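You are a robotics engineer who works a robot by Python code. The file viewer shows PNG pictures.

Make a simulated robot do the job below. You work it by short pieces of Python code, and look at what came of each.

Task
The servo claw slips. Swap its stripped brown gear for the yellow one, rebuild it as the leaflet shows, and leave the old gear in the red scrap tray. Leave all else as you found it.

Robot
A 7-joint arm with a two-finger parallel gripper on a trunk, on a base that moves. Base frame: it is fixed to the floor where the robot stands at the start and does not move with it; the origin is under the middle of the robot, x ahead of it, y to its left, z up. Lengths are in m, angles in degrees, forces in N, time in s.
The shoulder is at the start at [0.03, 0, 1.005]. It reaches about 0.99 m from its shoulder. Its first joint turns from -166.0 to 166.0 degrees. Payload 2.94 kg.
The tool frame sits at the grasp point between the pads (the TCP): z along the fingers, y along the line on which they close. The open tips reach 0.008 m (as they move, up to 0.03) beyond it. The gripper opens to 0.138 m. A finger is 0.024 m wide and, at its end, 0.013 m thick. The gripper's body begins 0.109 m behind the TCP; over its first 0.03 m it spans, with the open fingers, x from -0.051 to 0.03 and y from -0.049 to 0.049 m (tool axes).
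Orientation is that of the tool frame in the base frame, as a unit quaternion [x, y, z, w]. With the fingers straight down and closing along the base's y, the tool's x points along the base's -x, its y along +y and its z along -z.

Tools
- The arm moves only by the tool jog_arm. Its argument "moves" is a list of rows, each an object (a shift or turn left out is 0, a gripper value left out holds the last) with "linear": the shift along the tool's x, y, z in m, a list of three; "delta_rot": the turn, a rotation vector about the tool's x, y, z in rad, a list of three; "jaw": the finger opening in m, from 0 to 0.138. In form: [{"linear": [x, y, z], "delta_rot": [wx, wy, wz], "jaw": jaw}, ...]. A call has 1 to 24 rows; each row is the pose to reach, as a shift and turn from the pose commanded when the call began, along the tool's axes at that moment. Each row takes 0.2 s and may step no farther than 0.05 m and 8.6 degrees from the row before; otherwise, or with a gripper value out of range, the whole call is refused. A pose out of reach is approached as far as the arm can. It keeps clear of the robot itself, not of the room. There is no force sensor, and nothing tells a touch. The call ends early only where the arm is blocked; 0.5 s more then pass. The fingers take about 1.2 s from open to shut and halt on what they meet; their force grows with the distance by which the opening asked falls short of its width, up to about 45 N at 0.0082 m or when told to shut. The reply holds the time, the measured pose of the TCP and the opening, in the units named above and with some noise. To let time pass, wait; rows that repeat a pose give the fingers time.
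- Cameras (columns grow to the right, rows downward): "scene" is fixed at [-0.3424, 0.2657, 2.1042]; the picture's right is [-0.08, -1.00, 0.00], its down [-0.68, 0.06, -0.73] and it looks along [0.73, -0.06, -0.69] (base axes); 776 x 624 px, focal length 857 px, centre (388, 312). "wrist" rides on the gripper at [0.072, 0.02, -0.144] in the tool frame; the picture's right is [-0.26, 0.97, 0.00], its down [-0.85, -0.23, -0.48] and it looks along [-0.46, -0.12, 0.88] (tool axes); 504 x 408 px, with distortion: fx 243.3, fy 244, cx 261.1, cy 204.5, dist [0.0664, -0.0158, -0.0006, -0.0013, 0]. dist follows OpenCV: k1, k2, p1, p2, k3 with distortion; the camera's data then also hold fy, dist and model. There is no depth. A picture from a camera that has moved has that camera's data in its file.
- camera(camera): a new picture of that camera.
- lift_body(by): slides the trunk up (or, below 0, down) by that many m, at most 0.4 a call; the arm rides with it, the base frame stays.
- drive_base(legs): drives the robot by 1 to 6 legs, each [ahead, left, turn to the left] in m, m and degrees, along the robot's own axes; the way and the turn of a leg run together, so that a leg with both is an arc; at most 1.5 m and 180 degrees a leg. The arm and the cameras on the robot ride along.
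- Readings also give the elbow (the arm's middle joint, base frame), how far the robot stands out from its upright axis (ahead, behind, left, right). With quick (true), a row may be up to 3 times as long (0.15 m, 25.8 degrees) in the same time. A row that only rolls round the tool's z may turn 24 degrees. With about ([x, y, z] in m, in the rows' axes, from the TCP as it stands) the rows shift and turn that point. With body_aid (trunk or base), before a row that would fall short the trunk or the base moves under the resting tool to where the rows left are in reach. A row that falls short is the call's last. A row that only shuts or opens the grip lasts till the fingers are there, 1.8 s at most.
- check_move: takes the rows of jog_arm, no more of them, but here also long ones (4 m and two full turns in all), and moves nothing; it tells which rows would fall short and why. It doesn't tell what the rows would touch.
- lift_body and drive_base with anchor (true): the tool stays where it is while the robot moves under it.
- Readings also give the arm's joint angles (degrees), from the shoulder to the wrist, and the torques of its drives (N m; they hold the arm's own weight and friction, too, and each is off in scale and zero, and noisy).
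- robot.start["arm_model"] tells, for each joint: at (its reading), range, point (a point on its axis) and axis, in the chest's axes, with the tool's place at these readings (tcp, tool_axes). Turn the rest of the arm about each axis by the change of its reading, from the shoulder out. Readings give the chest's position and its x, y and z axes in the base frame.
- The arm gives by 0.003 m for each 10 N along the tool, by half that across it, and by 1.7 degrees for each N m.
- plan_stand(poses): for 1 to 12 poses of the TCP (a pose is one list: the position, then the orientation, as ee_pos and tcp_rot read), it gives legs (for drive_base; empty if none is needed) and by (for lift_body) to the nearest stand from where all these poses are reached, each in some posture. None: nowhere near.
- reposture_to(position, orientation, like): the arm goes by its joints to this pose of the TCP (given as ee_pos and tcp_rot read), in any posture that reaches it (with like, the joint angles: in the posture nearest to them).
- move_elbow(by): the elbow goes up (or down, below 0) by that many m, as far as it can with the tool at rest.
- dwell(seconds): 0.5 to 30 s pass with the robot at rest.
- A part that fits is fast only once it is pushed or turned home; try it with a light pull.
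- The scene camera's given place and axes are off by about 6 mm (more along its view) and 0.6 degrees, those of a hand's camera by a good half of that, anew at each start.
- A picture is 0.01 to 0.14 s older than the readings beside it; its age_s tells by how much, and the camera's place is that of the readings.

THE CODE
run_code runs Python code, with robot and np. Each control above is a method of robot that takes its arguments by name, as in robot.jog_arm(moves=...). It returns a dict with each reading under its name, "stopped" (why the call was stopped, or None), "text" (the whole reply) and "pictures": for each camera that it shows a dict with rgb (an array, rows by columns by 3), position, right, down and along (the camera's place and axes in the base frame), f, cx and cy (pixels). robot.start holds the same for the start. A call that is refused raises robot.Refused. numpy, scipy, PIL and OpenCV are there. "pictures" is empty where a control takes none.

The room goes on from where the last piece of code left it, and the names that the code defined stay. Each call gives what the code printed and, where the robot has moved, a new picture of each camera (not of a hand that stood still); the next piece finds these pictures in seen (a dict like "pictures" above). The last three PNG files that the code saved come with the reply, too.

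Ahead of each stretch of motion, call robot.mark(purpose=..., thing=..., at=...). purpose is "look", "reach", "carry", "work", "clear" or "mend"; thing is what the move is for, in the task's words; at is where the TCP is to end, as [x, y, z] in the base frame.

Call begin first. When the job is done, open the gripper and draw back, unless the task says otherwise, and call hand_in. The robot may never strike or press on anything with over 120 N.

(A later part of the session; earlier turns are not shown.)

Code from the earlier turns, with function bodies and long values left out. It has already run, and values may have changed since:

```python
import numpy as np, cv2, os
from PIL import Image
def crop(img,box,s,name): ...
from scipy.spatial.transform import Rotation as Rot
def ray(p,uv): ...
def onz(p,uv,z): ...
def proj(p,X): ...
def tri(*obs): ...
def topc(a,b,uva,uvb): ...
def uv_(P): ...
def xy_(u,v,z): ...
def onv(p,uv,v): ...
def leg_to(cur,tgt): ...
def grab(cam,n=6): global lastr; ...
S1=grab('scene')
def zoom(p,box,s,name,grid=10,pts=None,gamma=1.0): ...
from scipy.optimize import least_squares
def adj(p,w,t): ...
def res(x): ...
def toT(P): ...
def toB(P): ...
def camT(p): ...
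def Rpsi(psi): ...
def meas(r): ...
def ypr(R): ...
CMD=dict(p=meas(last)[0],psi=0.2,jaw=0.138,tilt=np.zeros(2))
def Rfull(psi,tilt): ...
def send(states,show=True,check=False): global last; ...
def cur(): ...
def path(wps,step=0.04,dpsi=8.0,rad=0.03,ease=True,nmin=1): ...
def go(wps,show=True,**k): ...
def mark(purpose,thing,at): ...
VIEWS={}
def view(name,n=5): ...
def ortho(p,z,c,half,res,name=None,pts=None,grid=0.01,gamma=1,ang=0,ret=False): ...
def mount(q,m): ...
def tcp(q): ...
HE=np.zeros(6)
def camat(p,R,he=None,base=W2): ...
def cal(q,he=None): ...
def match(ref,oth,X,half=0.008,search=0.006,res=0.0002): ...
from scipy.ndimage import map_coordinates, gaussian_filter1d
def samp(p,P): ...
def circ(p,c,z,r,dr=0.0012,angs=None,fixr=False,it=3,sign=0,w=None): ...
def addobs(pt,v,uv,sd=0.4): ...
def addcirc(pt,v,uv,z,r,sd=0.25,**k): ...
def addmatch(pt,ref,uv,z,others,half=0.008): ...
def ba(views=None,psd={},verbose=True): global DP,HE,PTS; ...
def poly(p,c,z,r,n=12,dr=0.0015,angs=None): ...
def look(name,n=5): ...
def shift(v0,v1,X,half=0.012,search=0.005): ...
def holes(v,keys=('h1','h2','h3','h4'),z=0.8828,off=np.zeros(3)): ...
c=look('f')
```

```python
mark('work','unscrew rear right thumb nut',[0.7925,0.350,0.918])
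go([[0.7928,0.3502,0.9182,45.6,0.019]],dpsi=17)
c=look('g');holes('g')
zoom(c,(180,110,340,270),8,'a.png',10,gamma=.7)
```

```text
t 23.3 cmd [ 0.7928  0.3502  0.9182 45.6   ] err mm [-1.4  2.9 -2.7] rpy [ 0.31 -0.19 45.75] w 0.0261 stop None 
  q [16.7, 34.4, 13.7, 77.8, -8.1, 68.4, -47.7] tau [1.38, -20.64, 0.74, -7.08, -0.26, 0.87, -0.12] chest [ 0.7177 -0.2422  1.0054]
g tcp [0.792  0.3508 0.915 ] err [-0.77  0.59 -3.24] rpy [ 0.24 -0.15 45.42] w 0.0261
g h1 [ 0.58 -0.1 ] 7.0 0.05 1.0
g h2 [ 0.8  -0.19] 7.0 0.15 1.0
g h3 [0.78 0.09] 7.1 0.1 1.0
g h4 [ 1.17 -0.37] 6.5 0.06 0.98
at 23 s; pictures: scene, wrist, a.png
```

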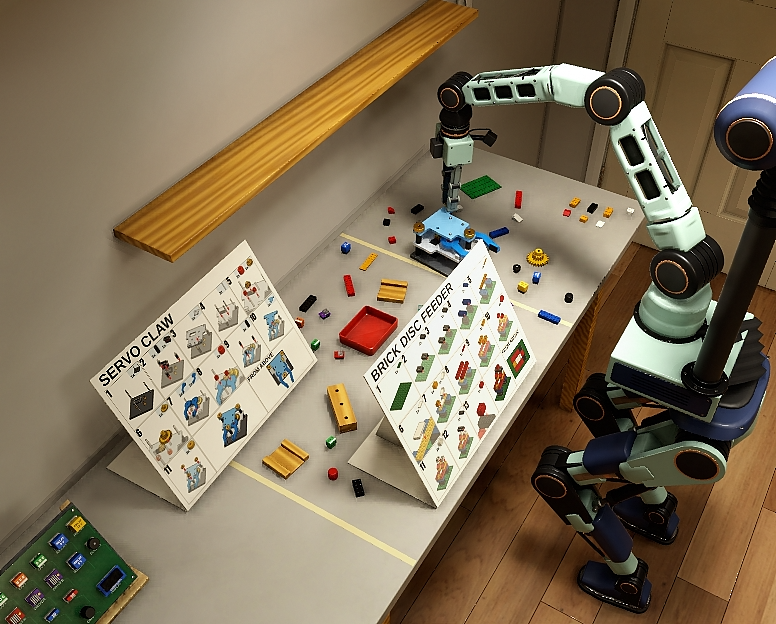

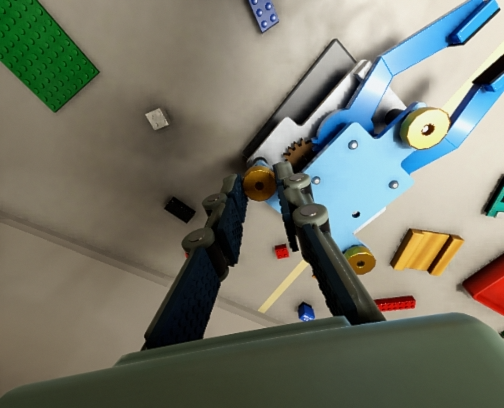

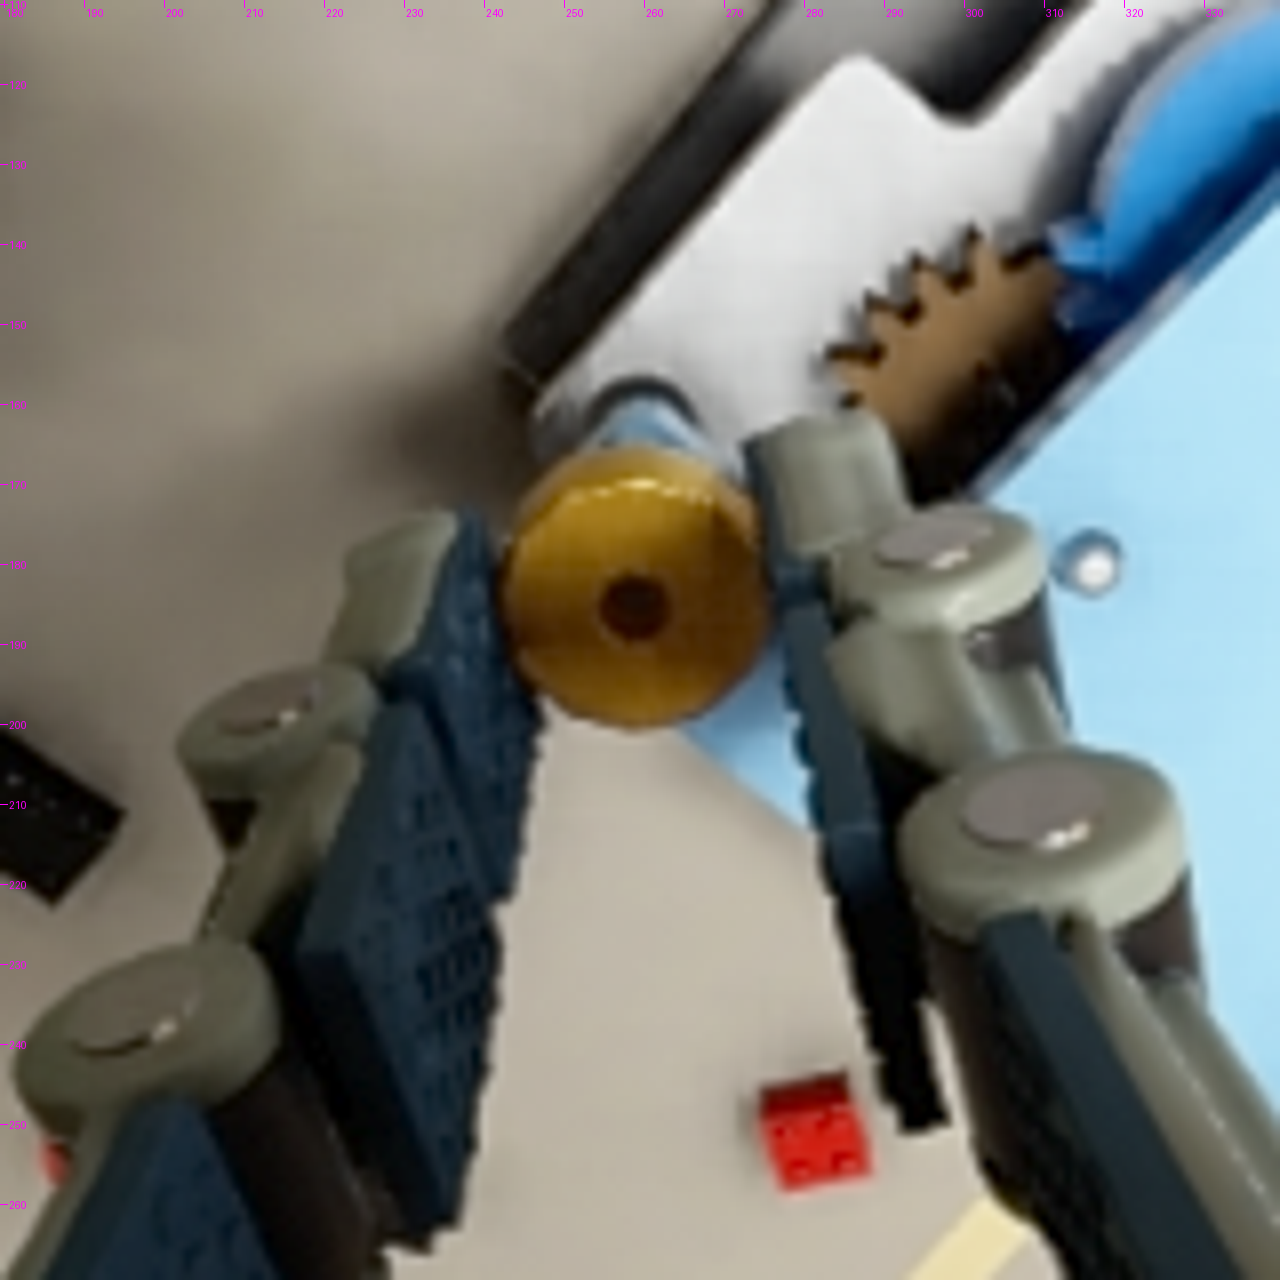

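```python
mark('work','pull off rear right thumb nut',[0.7925,0.350,0.9215])
go([[0.7928,0.3502,0.9215,45.6,0.017]],step=0.0015)
c=look('h');holes('h')
zoom(c,(180,110,340,270),8,'a.png',10,gamma=.7)
```

```text
t 24.3 cmd [ 0.7928  0.3502  0.9215 45.6   ] err mm [-0.6  0.4 -4.8] rpy [-0.34 -0.13 46.07] w 0.0261 stop None 
  q [16.5, 34.4, 13.6, 77.5, -8.5, 69.2, -47.9] tau [0.58, -25.44, 1.26, -12.11, -0.07, -0.29, -0.04] chest [ 0.7178 -0.2421  1.0053]
h tcp [0.7923 0.3497 0.9174] err [-0.53 -0.49 -4.15] rpy [-0.37 -0.07 45.88] w 0.0261
h h1 [-0.53 -0.82] 7.1 0.06 1.0
h h2 [ 0.05 -0.66] 6.9 0.11 1.0
h h3 [-0.8  -0.34] 7.7 0.21 1.0
h h4 [ 0.26 -0.34] 6.5 0.05 0.96
at 24 s; pictures: scene, wrist, a.png
```

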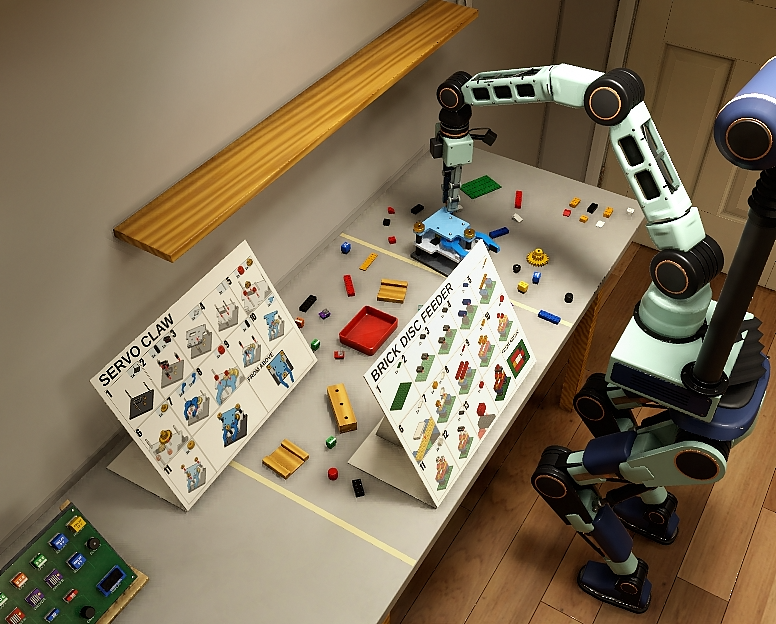

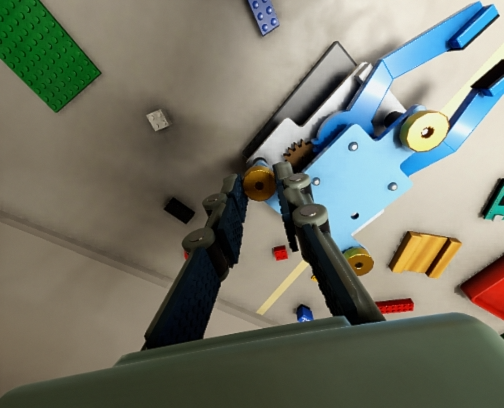

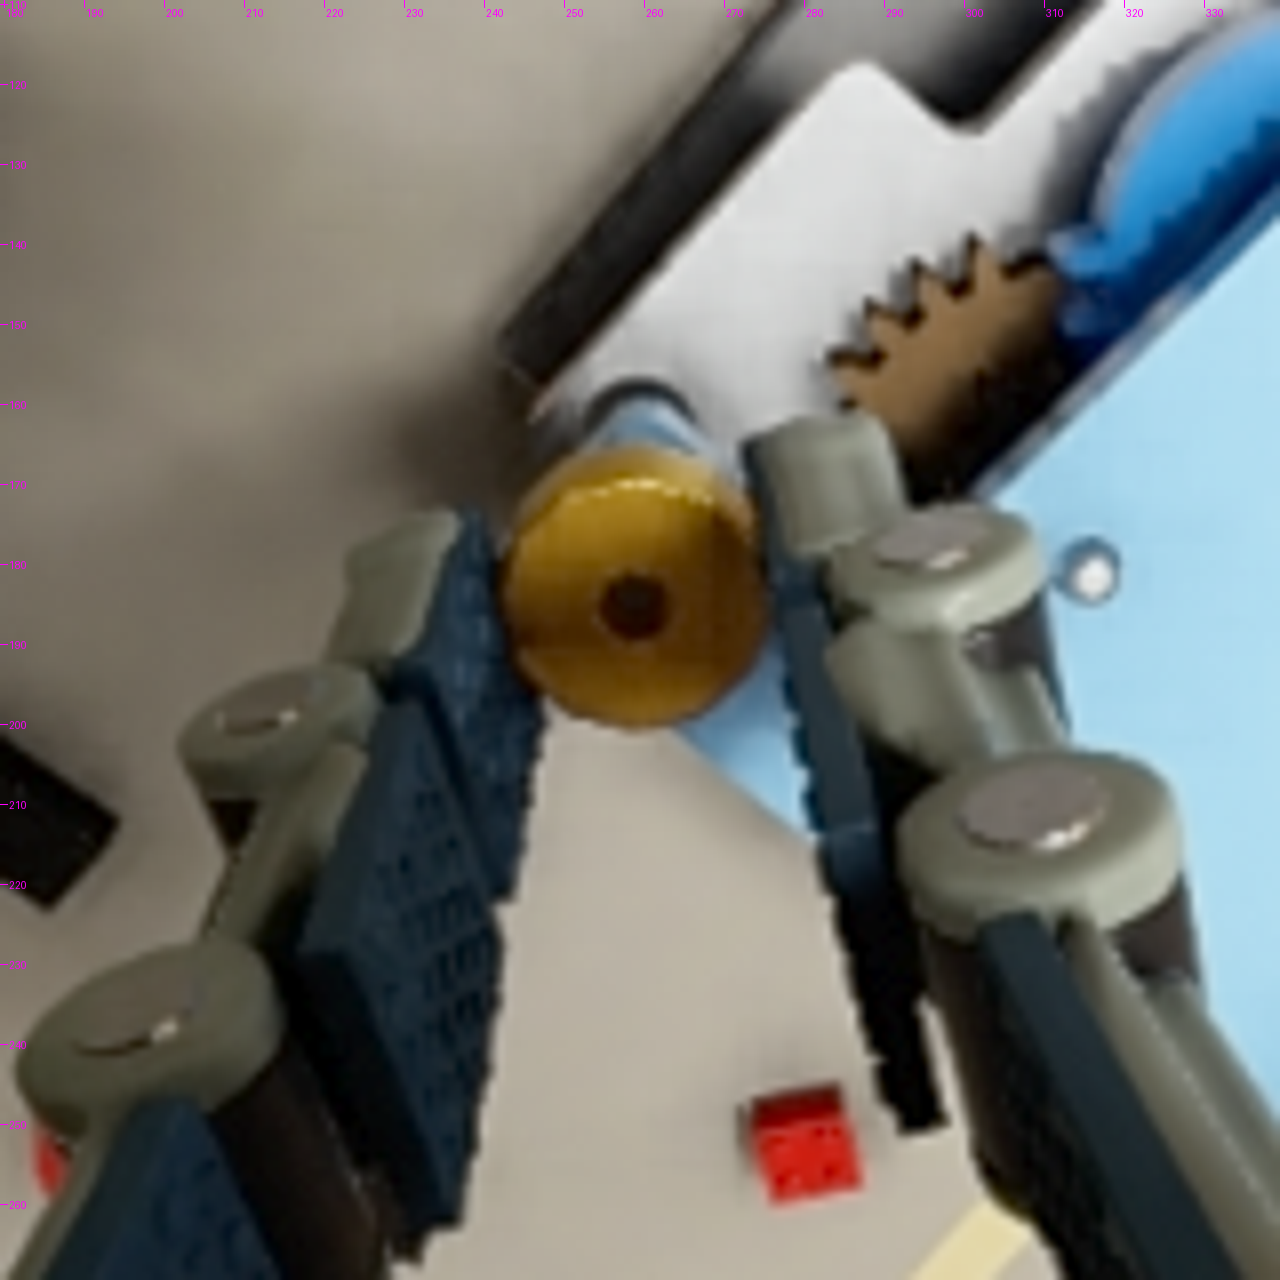

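```python
mark('work','unscrew rear right thumb nut',[0.7925,0.350,0.916])
go([[0.7927,0.3504,0.9165,45.6,0.019]],step=0.002)
c=look('i');holes('i')
ims=[]
for v in('d','e','g','h','i'):
    im=VIEWS[v]['rgbf'][155:205,236:282];im=cv2.resize(im,None,fx=7,fy=7,interpolation=cv2.INTER_CUBIC);ims.append(255*(np.clip(im,0,255)/255)**.5)
Image.fromarray(np.hstack(ims).astype(np.uint8)).save('a.png')
zoom(grab('scene'),(400,180,490,280),12,'b.png',10)
```

```text
t 25.2 cmd [ 0.7927  0.3504  0.9165 45.6   ] err mm [-1.2  0.3 -0.1] rpy [-0.09 -0.07 45.91] w 0.0261 stop None 
  q [16.7, 34.7, 13.7, 77.3, -8.2, 69.1, -48.0] tau [-0.06, -20.96, 1.34, -9.81, -0.01, -0.53, -0.11] chest [ 0.7178 -0.2425  1.0055]
i tcp [0.7925 0.3509 0.9165] err [-0.22  0.48 -0.04] rpy [ 0.    0.12 45.65] w 0.0261
i h1 [-0.11  0.27] 7.1 0.05 1.0
i h2 [0.39 0.38] 7.0 0.06 1.0
i h3 [-0.17  0.79] 7.2 0.09 1.0
i h4 [0.63 0.66] 6.7 0.1 0.98
at 25 s; pictures: scene, wrist, a.png, b.png
```

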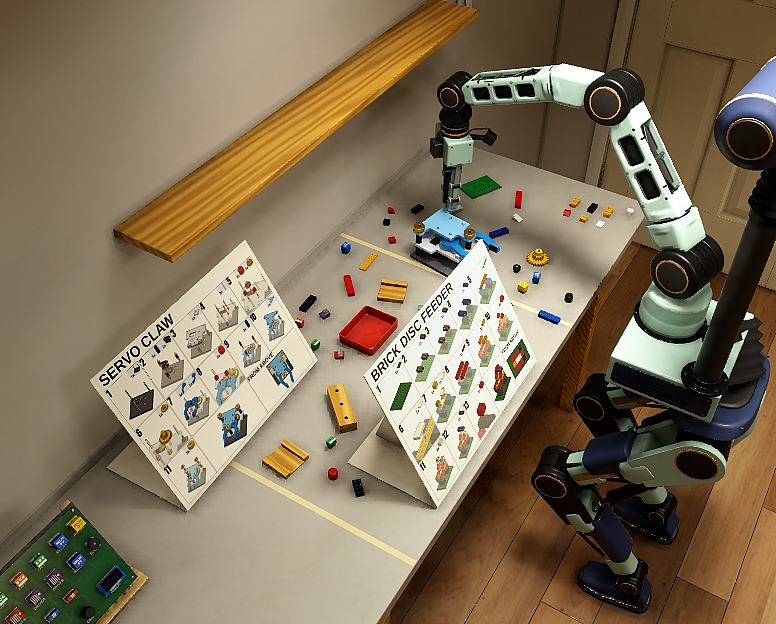

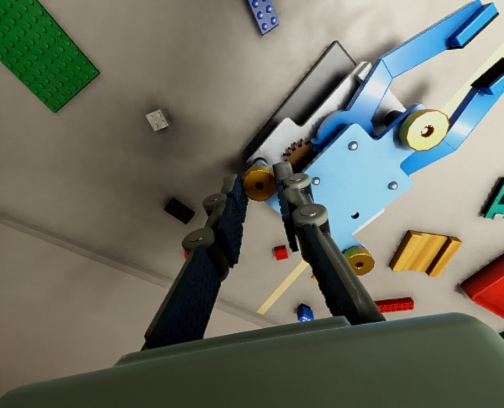

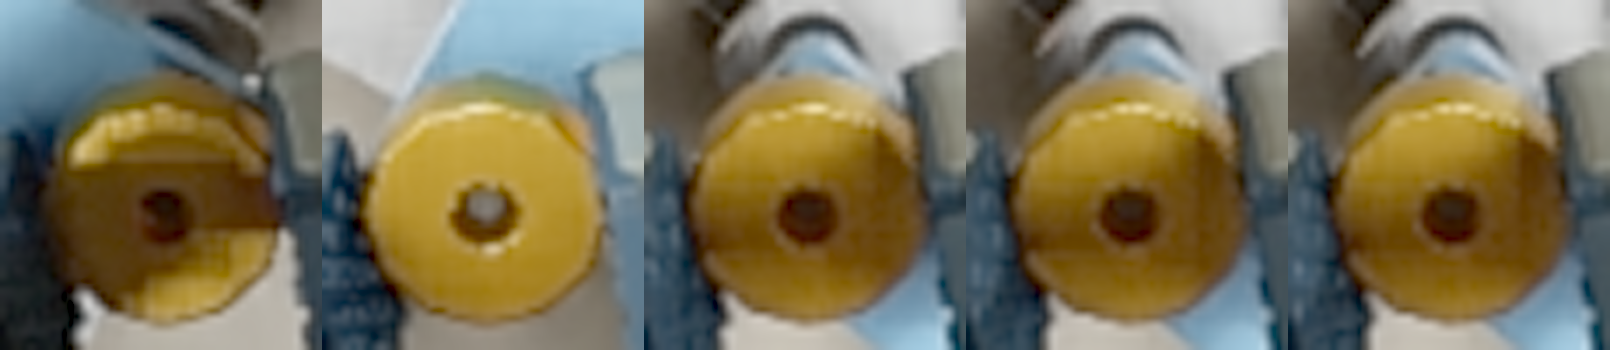

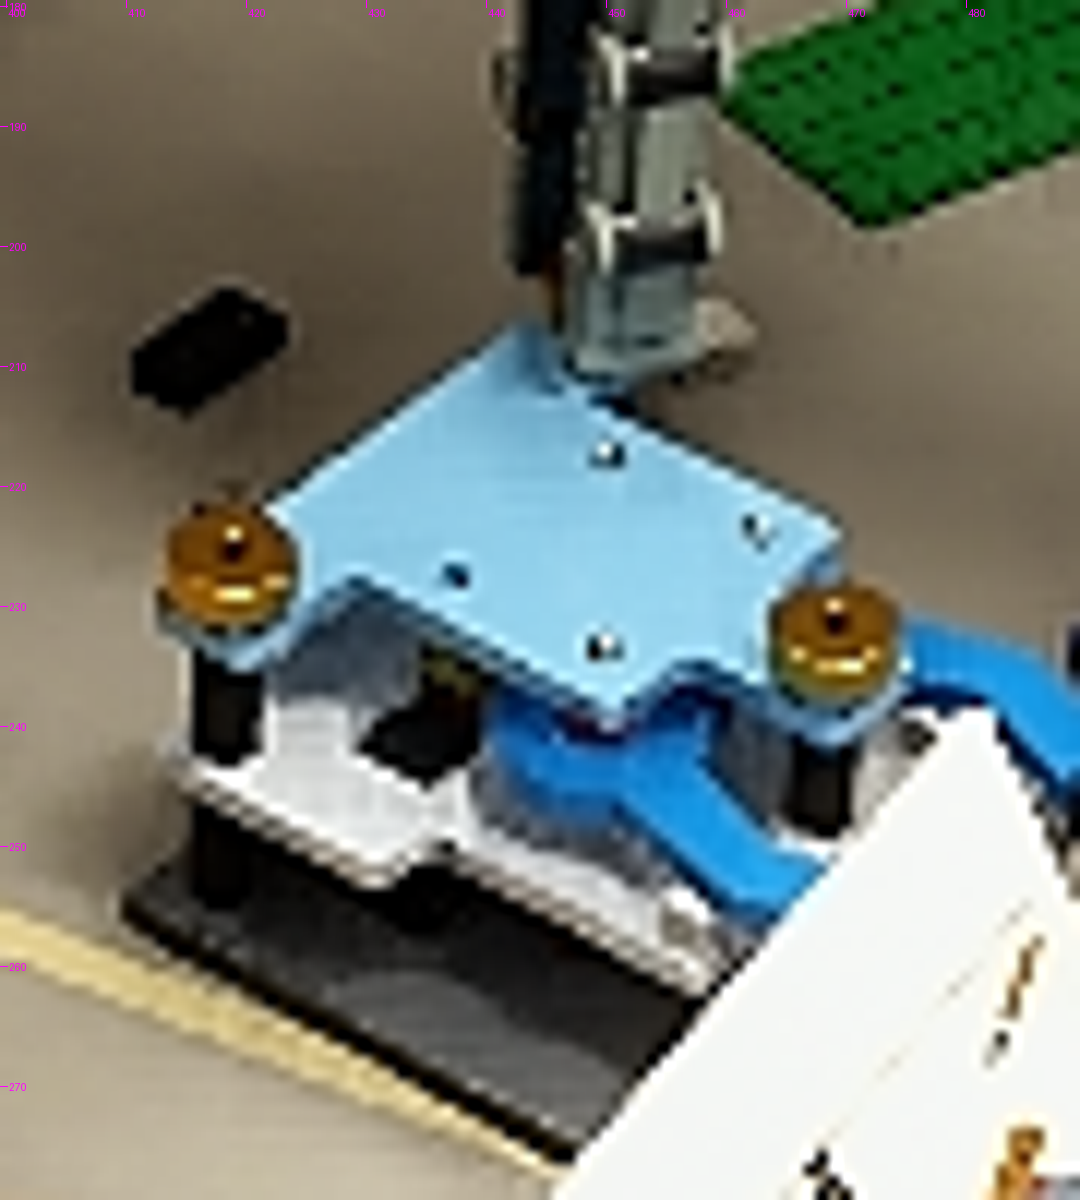

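```python
ZT=0.798
TAB={'gc1':(PTS['gc1'],.012),'gc2':(PTS['gc2'],.012),'gc3':(PTS['gc3'],.012),'blk':(PTS['blk']+[0,0,.002],.022)}
pa=cal('a')
for k,uv,z,h in[('wh',(168,201),0.806,.015),('red1',(312,215),0.805,.014),('red2',(258,259.5),0.803,.014),('blk2',(283.5,247),0.803,.014),('pur',(252,212),0.802,.014),('blue',(149,96),0.806,.028),('wh2',(82,101),0.804,.018),('red3',(44,141),0.805,.035),('crad',(432,119),0.806,.04),('tapeend',(345.5,268),ZT,.012),('yel',(368,208),0.801,.022)]:
    TAB[k]=(onz(pa,uv,z),h)
def pnp(v,P,U,sd=None,psd=0.002,rsd=0.006):
    p,R=tcp(VIEWS[v]);P=np.array(P);U=np.array(U);sd=np.full(len(P),.3) if sd is None else np.array(sd)
    def res(x): return np.r_[((np.atleast_2d(proj(camat(p+x[:3],Rot.from_rotvec(x[3:]).as_matrix()@R),P))-U)/sd[:,None]).ravel(),x[:3]/psd,x[3:]/rsd]
    f=least_squares(res,np.zeros(6),loss='soft_l1',x_scale=1e-3);x=f.x
    return p+x[:3],Rot.from_rotvec(x[3:]).as_matrix()@R,np.abs(f.fun[:-6]).mean()
def track(v0,v1,uvs,zs,win=9):
    g0=VIEWS[v0]['rgb'];g1=VIEWS[v1]['rgb'];u=np.float32(uvs).reshape(-1,1,2)
    n,st,er=cv2.calcOpticalFlowPyrLK(cv2.cvtColor(g0,cv2.COLOR_RGB2GRAY),cv2.cvtColor(g1,cv2.COLOR_RGB2GRAY),u,None,winSize=(win,win),maxLevel=1)
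    return [onz(cal(v0),a,z) for a,z in zip(uvs,zs)],n.reshape(-1,2)
tabuv=[(99,72),(56,111),(157,119),(180,209),(281,252),(265,28),(261,311),(391,267),(440,275),(411,229),(463,240),(305,310),(30,40),(413,300)]
clawuv=[(353,145),(316,180),(394,184),(355,214),(428,128),(361,263),(336,40),(287,117),(243,152),(380,56),(450,38),(295,145),(355,123),(407,173)]
clz=[.883,.883,.883,.883,.893,.893,.804,.84,.804,.86,.87,.85,.883,.883]
p0,R0_=tcp(VIEWS['g'])
for v in('h','i'):
    for nm,uv,zs in(('table',tabuv,[.803]*len(tabuv)),('claw',clawuv,clz)):
        P,U=track('g',v,uv,zs,13);p,R,e=pnp(v,P,U,psd=.01,rsd=.03)
        print(v,nm,'nut moved mm',((p+R@[0,0,.023]-p0-R0_@[0,0,.023])*1000).round(2),'rot',np.degrees(Rot.from_matrix(R@R0_.T).as_rotvec()).round(2),round(e,2))
for v in('c','d','e','f','g','h','i'):
    c=cal(v);P=[];U=[]
    for k in('h1','h2','h3','h4'):
        X,r,e,ok=circ(c,PTS[k],0.8828,0.0034,sign=1,dr=0.001)
        if e<0.00012 and r<0.0037:P.append(PTS[k]*[1,1,0]+[0,0,.8828]);U.append(proj(c,X))
    for k in('n1','n3'):
        m=proj(c,PTS[k])
        if 10<m[0]<494 and 10<m[1]<300:
            X,r,e,ok=circ(c,PTS[k],0.893,0.0034,sign=1,dr=0.001)
            if e<0.00015:P.append(PTS[k]);U.append(proj(c,X))
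    p,R,e=pnp(v,P,U,psd=0.003,rsd=0.003);print(v,len(P),p,p+R@[0,0,.023],ypr(R).round(2),round(e,2))
```

```text
h table nut moved mm [ 0.28 -1.26  0.66] rot [-0.32 -0.36  0.47] 10.25
h claw nut moved mm [ 0.13 -0.02  0.04] rot [-0.42  0.13  1.  ] 0.3
i table nut moved mm [ 0.44 -0.88 -0.09] rot [-0.31 -0.04  0.31] 10.09
i claw nut moved mm [ 0.07 -0.    0.1 ] rot [-0.42  0.07  0.68] 0.25
c 3 [0.7909 0.3498 0.9161] [0.7909 0.3498 0.8931] [  -0.1    -0.09 -144.85] 0.28
d 5 [0.7932 0.3492 0.9156] [0.7932 0.3492 0.8926] [  -0.14   -0.06 -144.36] 0.35
e 4 [0.7934 0.3509 0.916 ] [0.7935 0.3509 0.893 ] [  0.33  -0.01 -54.23] 0.35
f 4 [0.7934 0.3509 0.9159] [0.7935 0.3509 0.8929] [  0.35  -0.03 -54.14] 0.35
g 5 [0.7915 0.3509 0.9155] [0.7915 0.351  0.8925] [ 0.24 -0.16 45.57] 0.53
h 4 [0.7918 0.3509 0.9165] [0.7919 0.3508 0.8935] [-0.25 -0.15 46.4 ] 0.58
i 6 [0.7915 0.351  0.9154] [0.7914 0.351  0.8924] [ 0.02  0.1  46.18] 0.47
at 25 s; pictures: none, as the robot has not moved
```

```python
p0,R0_=tcp(VIEWS['g'])
for v in('h','i'):
    P,U=track('g',v,tabuv,[.803]*len(tabuv),21);fl=U-np.array(tabuv);print(fl.round(2).tolist())
    ok=np.linalg.norm(fl,axis=1)<5
    p,R,e=pnp(v,np.array(P)[ok],U[ok],psd=.01,rsd=.03)
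    print(v,'table: nut moved mm',((p+R@[0,0,.023]-p0-R0_@[0,0,.023])*1000).round(2),'rot',np.degrees(Rot.from_matrix(R@R0_.T).as_rotvec()).round(2),round(e,2))
Sn=grab('scene')
d=np.abs(Sn['rgbf']-S1['rgbf']).mean(2)
zoom(np.dstack([np.clip(d*4,0,255)]*3).astype(np.uint8),(400,180,520,290),9,'a.png',10)
g0=cv2.cvtColor(S1['rgb'],cv2.COLOR_RGB2GRAY);g1=cv2.cvtColor(Sn['rgb'],cv2.COLOR_RGB2GRAY)
u=np.float32([(419,226),(469,232),(410,255),(430,253),(497,248),(445,276),(392,209),(391,240)]).reshape(-1,1,2)
n,_,_=cv2.calcOpticalFlowPyrLK(g0,g1,u,None,winSize=(9,9),maxLevel=0);print((n-u).reshape(-1,2).round(2).tolist())
```

```text
[[1.89, 0.89], [1.4, 0.31], [0.59, 0.96], [-0.68, 0.65], [-0.66, 1.38], [0.79, 3.44], [-1.27, 1.49], [-1.77, 2.78], [-1.92, 3.03], [-1.7, 2.42], [-1.74, 2.8], [-1.61, 1.78], [2.88, 0.77], [-1.59, 2.64]]
h table: nut moved mm [ 0.28 -1.34  0.82] rot [-0.32 -0.34  0.49] 0.46
[[0.53, 0.8], [-0.18, 0.66], [0.05, 1.11], [-0.71, 0.98], [-0.46, 1.2], [0.55, 2.44], [-0.87, 1.28], [-1.4, 1.8], [-1.52, 1.74], [-1.28, 1.53], [-1.4, 1.75], [-1.12, 1.37], [0.55, 0.6], [-1.37, 1.49]]
i table: nut moved mm [ 0.65 -0.93 -0.09] rot [-0.28  0.01  0.32] 0.35
[[0.07000000029802322, -0.27000001072883606], [0.41999998688697815, -0.07000000029802322], [0.18000000715255737, -0.3100000023841858], [0.3700000047683716, -0.03999999910593033], [0.30000001192092896, 0.2800000011920929], [0.07000000029802322, -0.10000000149011612], [0.4699999988079071, -0.28999999165534973], [-0.019999999552965164, -0.019999999552965164]]
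at 25 s; pictures: a.png
```

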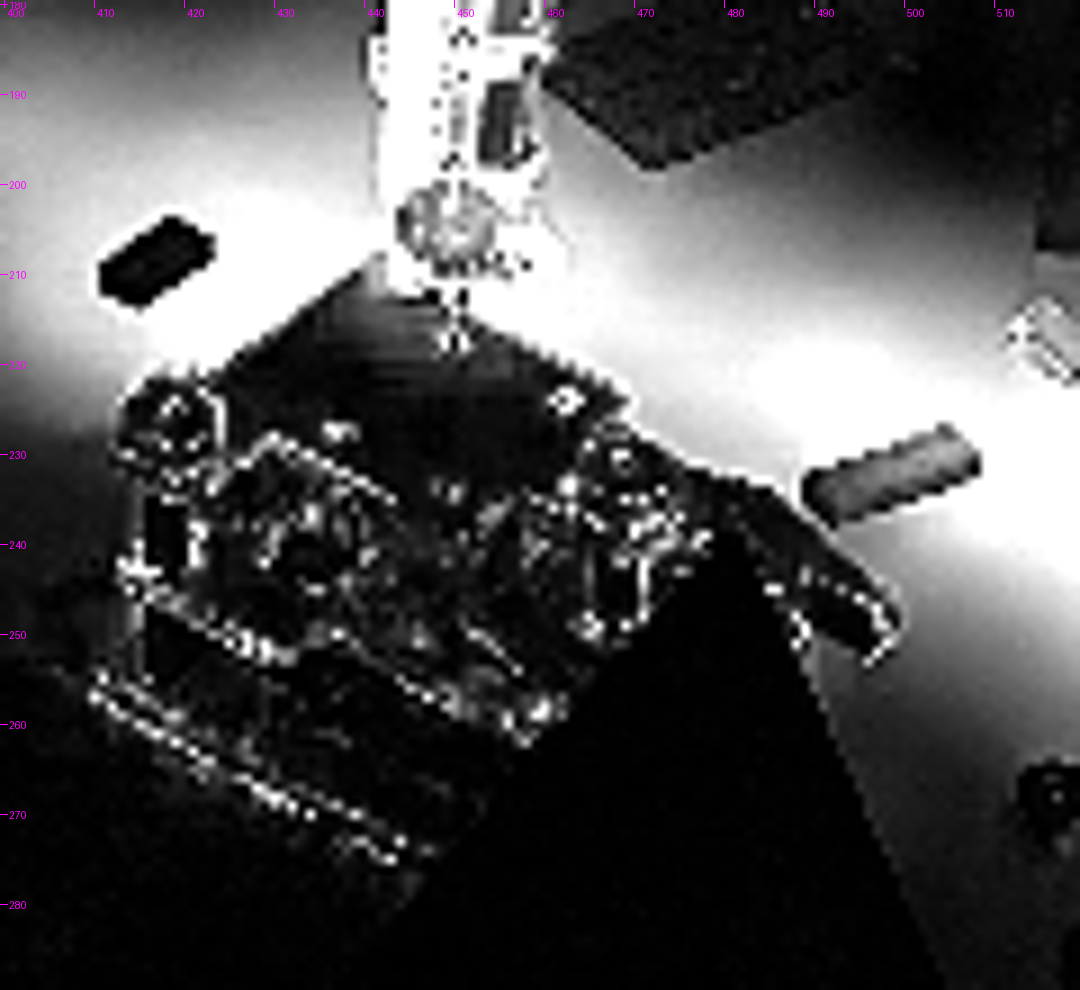

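```python
def nutfit(c,X,z=0.893):
    # centre of the nut's top from the far half of its outline and from its hole
    Xh,r,e,ok=circ(c,X,z,0.0033,sign=1,dr=0.0009)
    return Xh,r,e
CO={}
vs=['a','b2','c','d','e','f','g','h','i']
for v in vs:
    c=cal(v)
    for k in('h1','h2','h3','h4','n1','n2','n3'):
        z=0.8828 if k[0]=='h' else 0.893;m=proj(c,PTS[k])
        if not(12<m[0]<492 and 12<m[1]<300):continue
        try:X,r,e,ok=circ(c,PTS[k],z,0.0034,sign=1,dr=0.001)
        except: continue
        good=e<0.00013 and 0.0031<r<0.00375 and ok>.9
        if good:CO[(v,k)]=(proj(c,X),r,e)
print({v:[k for (w,k) in CO if w==v] for v in vs})
keys=['h1','h2','h3','h4','n1','n3'];T={v:tcp(VIEWS[v]) for v in vs};nv=len(vs)
def unpack(x): return x[:6],x[6:6+6*nv].reshape(-1,6),x[6+6*nv:6+6*nv+18].reshape(-1,3),x[6+6*nv+18:6+6*nv+20],x[-nv:]
def res(x):
    he,dp,X,n2,z2=unpack(x);r=[]
    for i,v in enumerate(vs):
        C=camat(T[v][0]+dp[i,:3],Rot.from_rotvec(dp[i,3:]).as_matrix()@T[v][1],he)
        for k,Xk in list(zip(keys,X))+[('n2',np.r_[n2,z2[i]])]:
            if (v,k) in CO:r+=list((proj(C,Xk)-CO[(v,k)][0])/0.15)
        r+=list(dp[i]/[.001,.001,.0006,.0015,.0015,.005])+[(z2[i]-0.893)/0.005]
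    r+=list((he-HE)/[.002,.002,.002,.0007,.0005,.001])+list((X[:4,2]-X[:4,2].mean())/1e-4)+[(X[4,2]-X[5,2])/1e-4]+list((z2[:4]-X[4,2])/1e-4)
    return np.array(r)
f=least_squares(res,np.r_[HE,np.zeros(6*nv),np.ravel([PTS[k] for k in keys]),PTS['n2'][:2],np.full(nv,.893)],loss='soft_l1',x_scale=1e-3)
he,dp,X,n2,z2=unpack(f.x);print(f.cost,len(f.fun),he,X,n2,sep='\n');print(dict(zip(vs,((z2-X[4,2])*1000).round(2))))
print({v:((T[v][0][2]+dp[i,2]-X[4,2])*1000).round(2) for i,v in enumerate(vs)})
print({v:CO[(v,'n2')] for v in vs if (v,'n2') in CO})
```

```text
{'a': ['h1', 'h2', 'h3', 'h4', 'n2', 'n3'], 'b2': ['h1', 'h2', 'h4', 'n2'], 'c': ['h3', 'h4', 'n2', 'n3'], 'd': ['h1', 'h2', 'h3', 'h4', 'n2'], 'e': ['h1', 'h2', 'h4', 'n2'], 'f': ['h1', 'h2', 'h4', 'n2'], 'g': ['h1', 'h3', 'h4', 'n1', 'n2'], 'h': ['h1', 'h2', 'h4', 'n2'], 'i': ['h1', 'h2', 'h3', 'h4', 'n1', 'n2']}
14.759441812622802
162
[ 0.0025 -0.0023 -0.0007 -0.0008  0.0012  0.0009]
[[0.7485 0.2931 0.8827]
 [0.7546 0.3285 0.8826]
 [0.7014 0.3012 0.8826]
 [0.7075 0.3367 0.8823]
 [0.6785 0.3698 0.8937]
 [0.7189 0.2618 0.8937]]
[0.7929 0.3502]
{'a': np.float64(0.0), 'b2': np.float64(-0.02), 'c': np.float64(0.0), 'd': np.float64(0.0), 'e': np.float64(-0.16), 'f': np.float64(-0.28), 'g': np.float64(0.86), 'h': np.float64(0.96), 'i': np.float64(0.7)}
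{'a': np.float64(81.21), 'b2': np.float64(57.6), 'c': np.float64(22.92), 'd': np.float64(21.74), 'e': np.float64(22.19), 'f': np.float64(22.02), 'g': np.float64(22.05), 'h': np.float64(23.05), 'i': np.float64(22.29)}
{'a': (array([221.881 , 197.5056]), np.float64(0.003298464962212999), np.float64(5.749569605504397e-05)), 'b2': (array([258.926 , 168.6934]), np.float64(0.0035753080543716267), np.float64(0.00011351076200930964)), 'c': (array([261.2097, 187.1685]), np.float64(0.0034932207277524594), np.float64(6.982074978167485e-05)), 'd': (array([259.1441, 185.593 ]), np.float64(0.003269642419478624), np.float64(8.641690140959906e-05)), 'e': (array([258.728 , 185.1425]), np.float64(0.003686125393548251), np.float64(0.00010250019555835439)), 'f': (array([258.7263, 185.1467]), np.float64(0.0036884408483289634), np.float64(9.538350860998886e-05)), 'g': (array([258.9369, 185.5147]), np.float64(0.003358818001916702), np.float64(6.5871126101196e-05)), 'h': (array([258.9423, 185.4565]), np.float64(0.003403410550794522), np.float64(8.137626602726833e-05)), 'i': (array([258.9005, 185.479 ]), np.float64(0.003362047585770262), np.float64(7.71481704854339e-05))}
at 25 s; pictures: none, as the robot has not moved
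```

```python
mark('work','unscrew rear right thumb nut',[0.7925,0.350,0.917])
go([[0.7926,0.3502,0.9175,155.6,0.019]],dpsi=18)
c=look('j');holes('j')
zoom(c,(200,130,320,240),10,'a.png',10,gamma=.6)
```

```text
t 27.2 cmd [  0.7926   0.3502   0.9175 155.6   ] err mm [ 0.7 -0.3 -1.2] rpy [  0.2    0.3  155.58] w 0.0261 stop None 
  q [31.2, 38.7, 37.7, 77.5, -23.9, 71.8, -147.5] tau [0.43, -20.6, 4.31, -8.67, -0.22, -0.76, -0.16] chest [ 0.7178 -0.2426  1.0056]
j tcp [0.7918 0.3498 0.9157] err [-0.77 -0.36 -1.82] rpy [  0.19   0.2  155.37] w 0.0261
j h1 [0.09 1.07] 7.0 0.15 0.92
j h2 [ 0.31 -0.13] 5.8 0.37 0.92
j h3 [-0.43 -0.67] 7.1 0.37 0.98
j h4 [-0.22 -0.66] 5.5 0.3 1.0
at 27 s; pictures: scene, wrist, a.png
```

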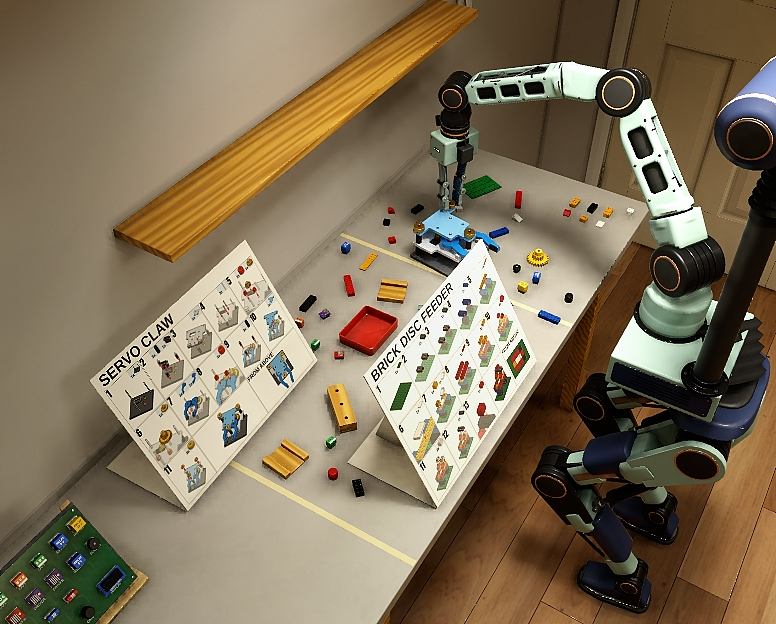

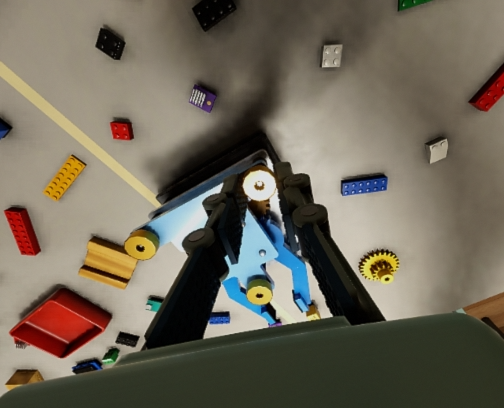

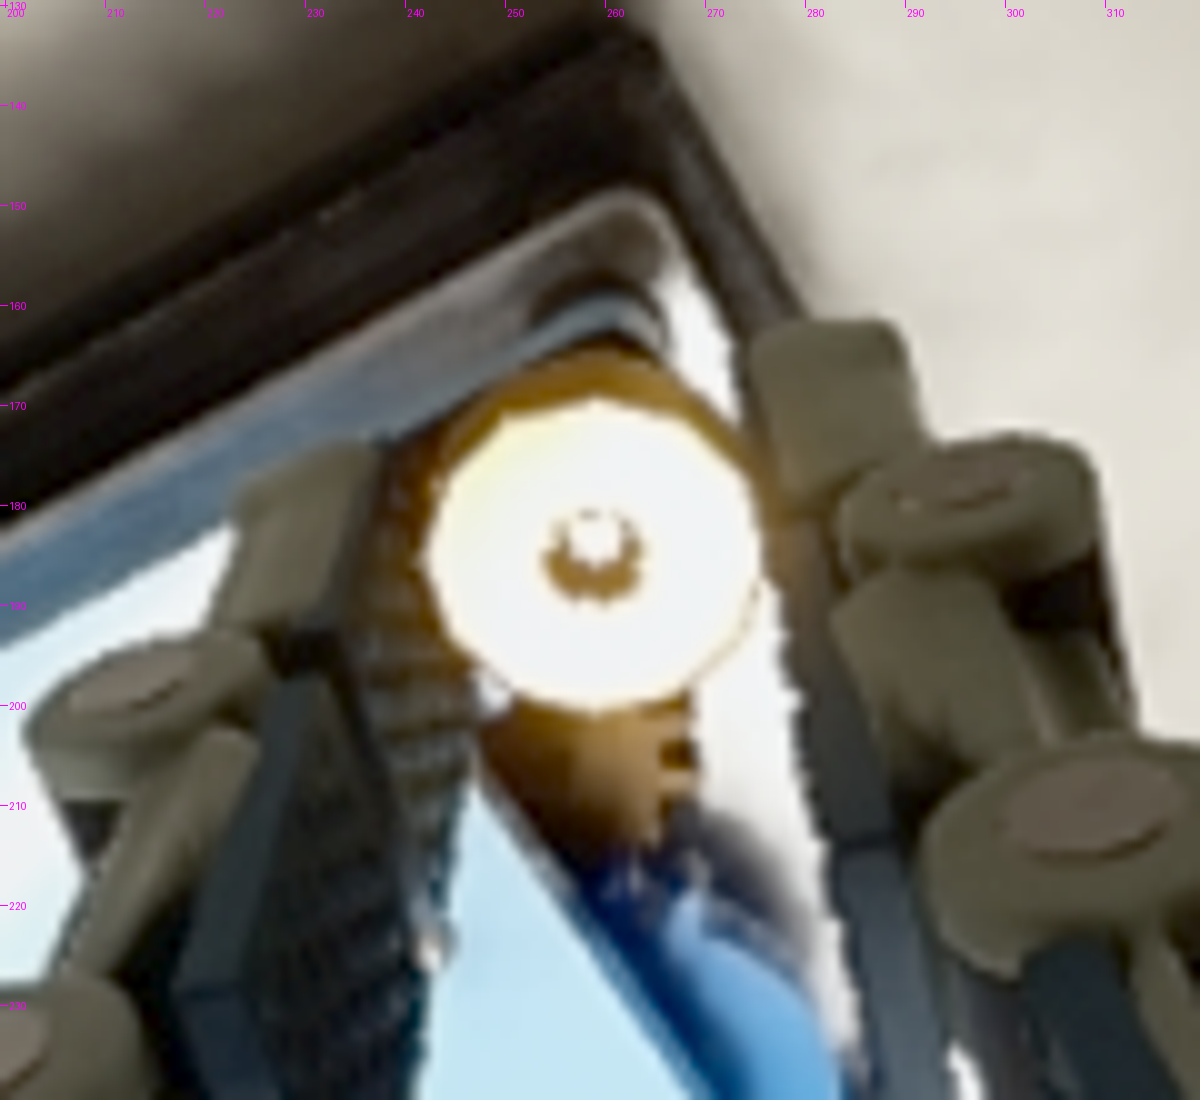

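```python
mark('work','unscrew rear right thumb nut',[0.7925,0.350,0.9162])
send([[0.7926,0.3502,0.9165,155.6,0.038]],show=False)
def roll(psi,z=None,jaw=None,rate=23.5,xy=None,show=True,tail=[]):
    c0=cur();n=int(np.ceil(abs(psi-c0[3])/rate));st=[]
    for i in range(1,n+1):
        s=c0.copy();s[3]=c0[3]+(psi-c0[3])*i/n
        if z is not None:s[2]=c0[2]+(z-c0[2])*i/n
        if xy is not None:s[:2]=c0[:2]+(np.array(xy)-c0[:2])*i/n
        if jaw is not None:s[4]=jaw
        st.append(s)
    return send(st+tail,show=show)
try:
    roll(-144.6)
except robot.Refused as e:
    print('refused',e);go([[None,None,None,-144.6]],dpsi=23)
c=look('k');holes('k')
zoom(c,(200,130,320,240),10,'a.png',10,gamma=.6)
zoom(cal('c'),(200,130,320,240),10,'b.png',10,gamma=.6)
```

```text
t 31.5 cmd [   0.7926    0.3502    0.9165 -144.6   ] err mm [ 0.6 -0.  -0.7] rpy [  -0.08   -0.08 -144.72] w 0.0378 stop None 
  q [-7.4, 35.8, -24.0, 77.9, 14.9, 69.4, 127.2] tau [0.27, -18.71, -1.57, -6.96, 0.21, -0.1, -0.14] chest [ 0.7175 -0.2409  1.0062]
k tcp [0.7928 0.3489 0.9172] err [ 0.17 -1.29  0.7 ] rpy [  -0.11   -0.1  -144.89] w 0.0378
k h1 [ 0.8  -0.04] 4.4 0.27 1.0
k h2 [ 0.97 -1.36] 6.7 0.08 0.88
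k h3 [ 0.63 -1.16] 7.1 0.07 0.92
k h4 [ 0.79 -1.02] 6.6 0.05 1.0
at 31 s; pictures: scene, wrist, a.png, b.png
```

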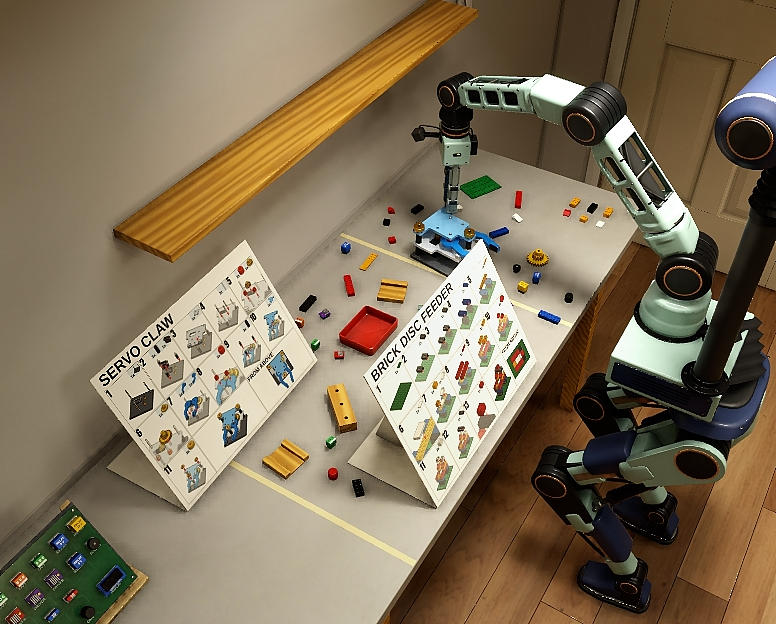

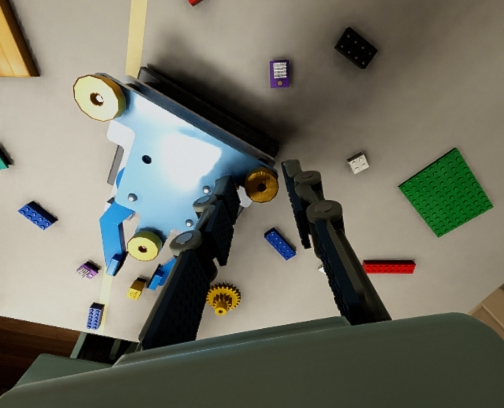

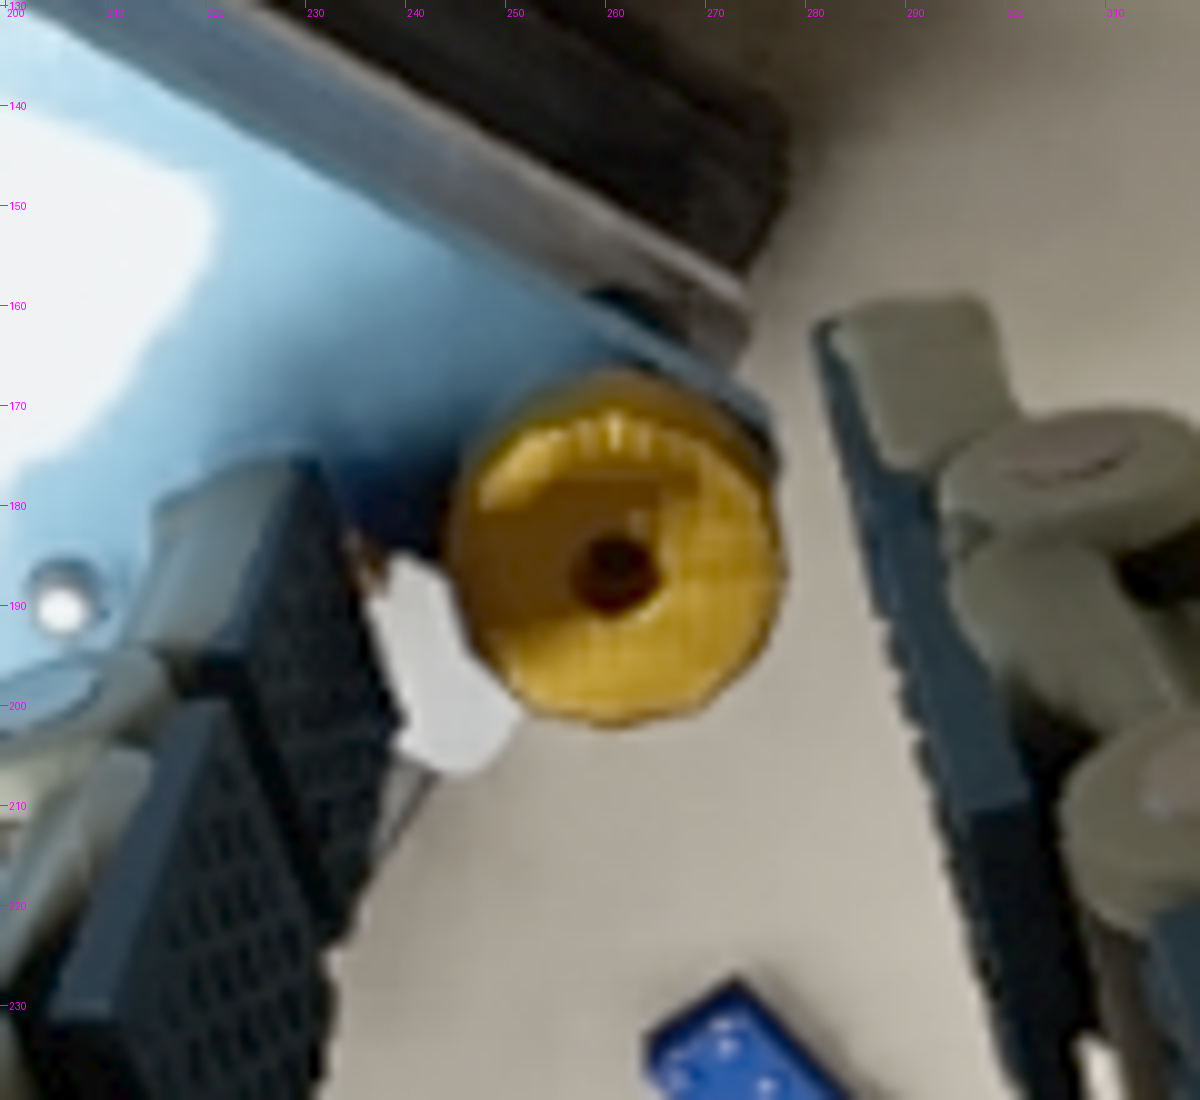

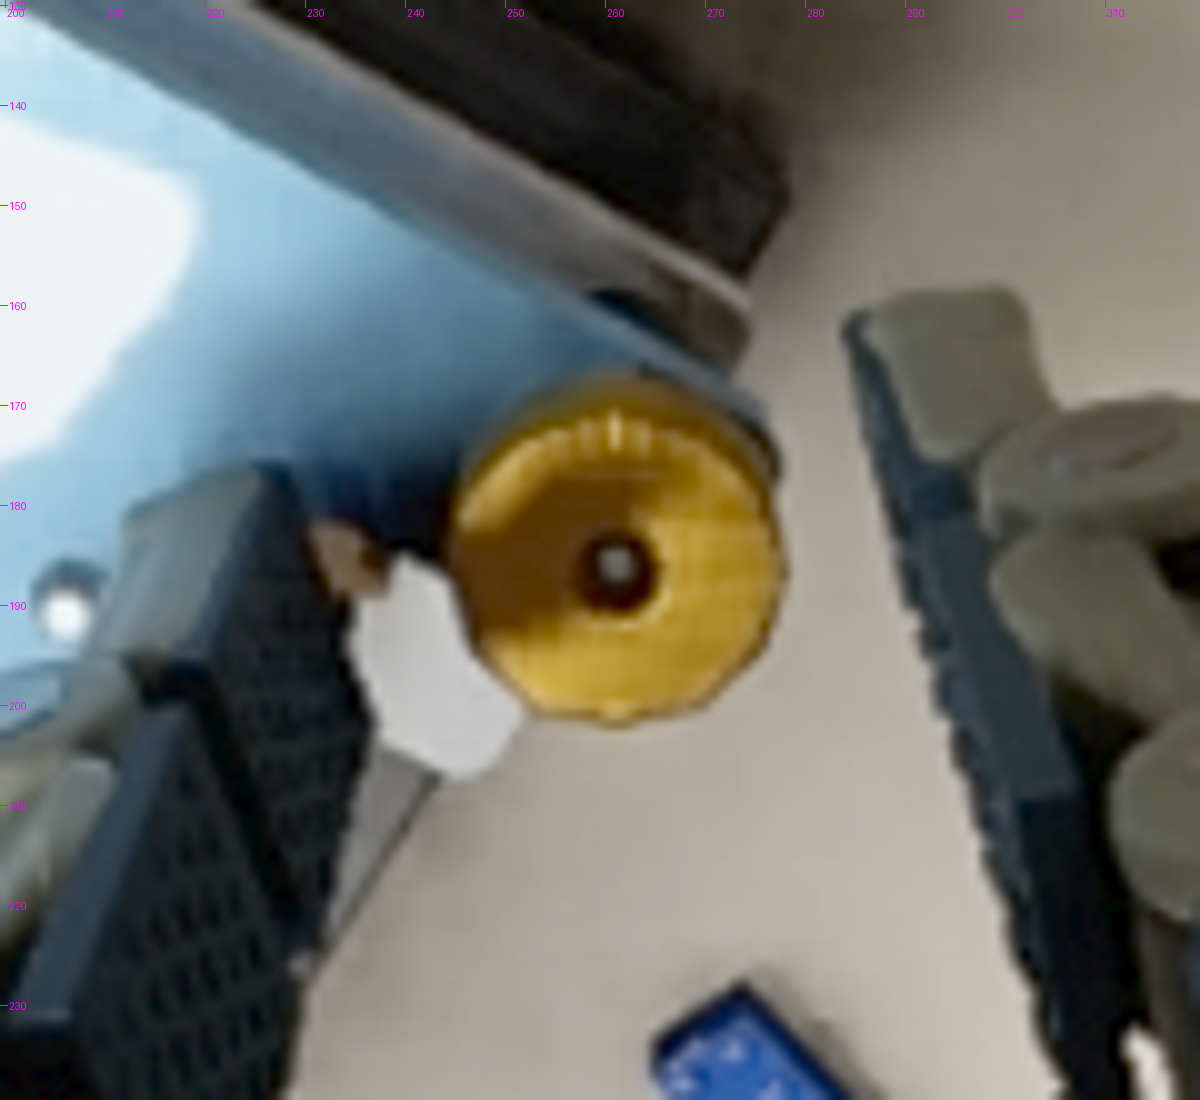

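```python
def flow(v0,v1,box,mask=None):
    A=VIEWS[v0]['rgbf'];B=VIEWS[v1]['rgbf'];x0,y0,x1,y1=box;Y,X=np.mgrid[y0:y1,x0:x1].astype(float)
    m=np.ones(X.shape,bool) if mask is None else mask(X,Y);X=X[m];Y=Y[m];a=A[y0:y1,x0:x1][m]
    def r(x): return (np.stack([map_coordinates(B[...,c],[Y+x[1],X+x[0]],order=3) for c in range(3)],1)*x[2]+x[3]-a).ravel()
    return least_squares(r,[0,0,1,0],loss='soft_l1',f_scale=4).x[:2].round(3)
print('nut far outline',flow('c','k',(252,192,282,206),lambda X,Y:np.hypot(X-261,Y-186.5)>13))
print('nut near highlight',flow('c','k',(254,169,269,176)))
print('h2',flow('c','k',(201,184,210,194)),'h4',flow('c','k',(140,153,155,168)),'h3',flow('c','k',(126,191,140,205)))
print('mid plate corner',flow('c','k',(238,202,252,210)),'plate corner',flow('c','k',(268,156,280,172)),'n3',flow('c','k',(126,228,165,265)),'n1',flow('c','k',(72,72,128,126)))
```

```text
nut far outline [-0.076  0.148]
nut near highlight [-0.021 -0.073]
h2 [-0.532 -0.481] h4 [-0.832 -0.821] h3 [-0.885 -0.58 ]
mid plate corner [0.057 0.038] plate corner [-0.022 -0.349] n3 [-0.849 -0.237] n1 [-1.159 -1.5  ]
at 31 s; pictures: none, as the robot has not moved
```

```python
def grip(j,show=False): return send([np.r_[CMD['p'],CMD['psi'],j]],show=show)
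mark('work','unscrew rear right thumb nut',[0.7927,0.350,0.9185])
grip(0.019)
roll(170.4,z=0.9195,rate=22.6)
c=look('l')
zoom(c,(200,130,320,240),10,'a.png',10,gamma=.6)
```

```text
t 36.1 cmd [  0.7926   0.3502   0.9195 170.4   ] err mm [ 0.8 -1.4 -2.3] rpy [  0.     0.   170.41] w 0.0253 stop None 
  q [32.6, 39.1, 39.8, 77.9, -25.1, 71.8, -161.7] tau [-1.04, -21.66, 5.6, -8.64, 0.72, 0.22, -0.15] chest [ 0.7176 -0.2404  1.0061]
l tcp [0.7928 0.3504 0.9169] err [ 0.22  0.24 -2.56] rpy [  0.06   0.1  170.36] w 0.0253
at 36 s; pictures: scene, wrist, a.png
```

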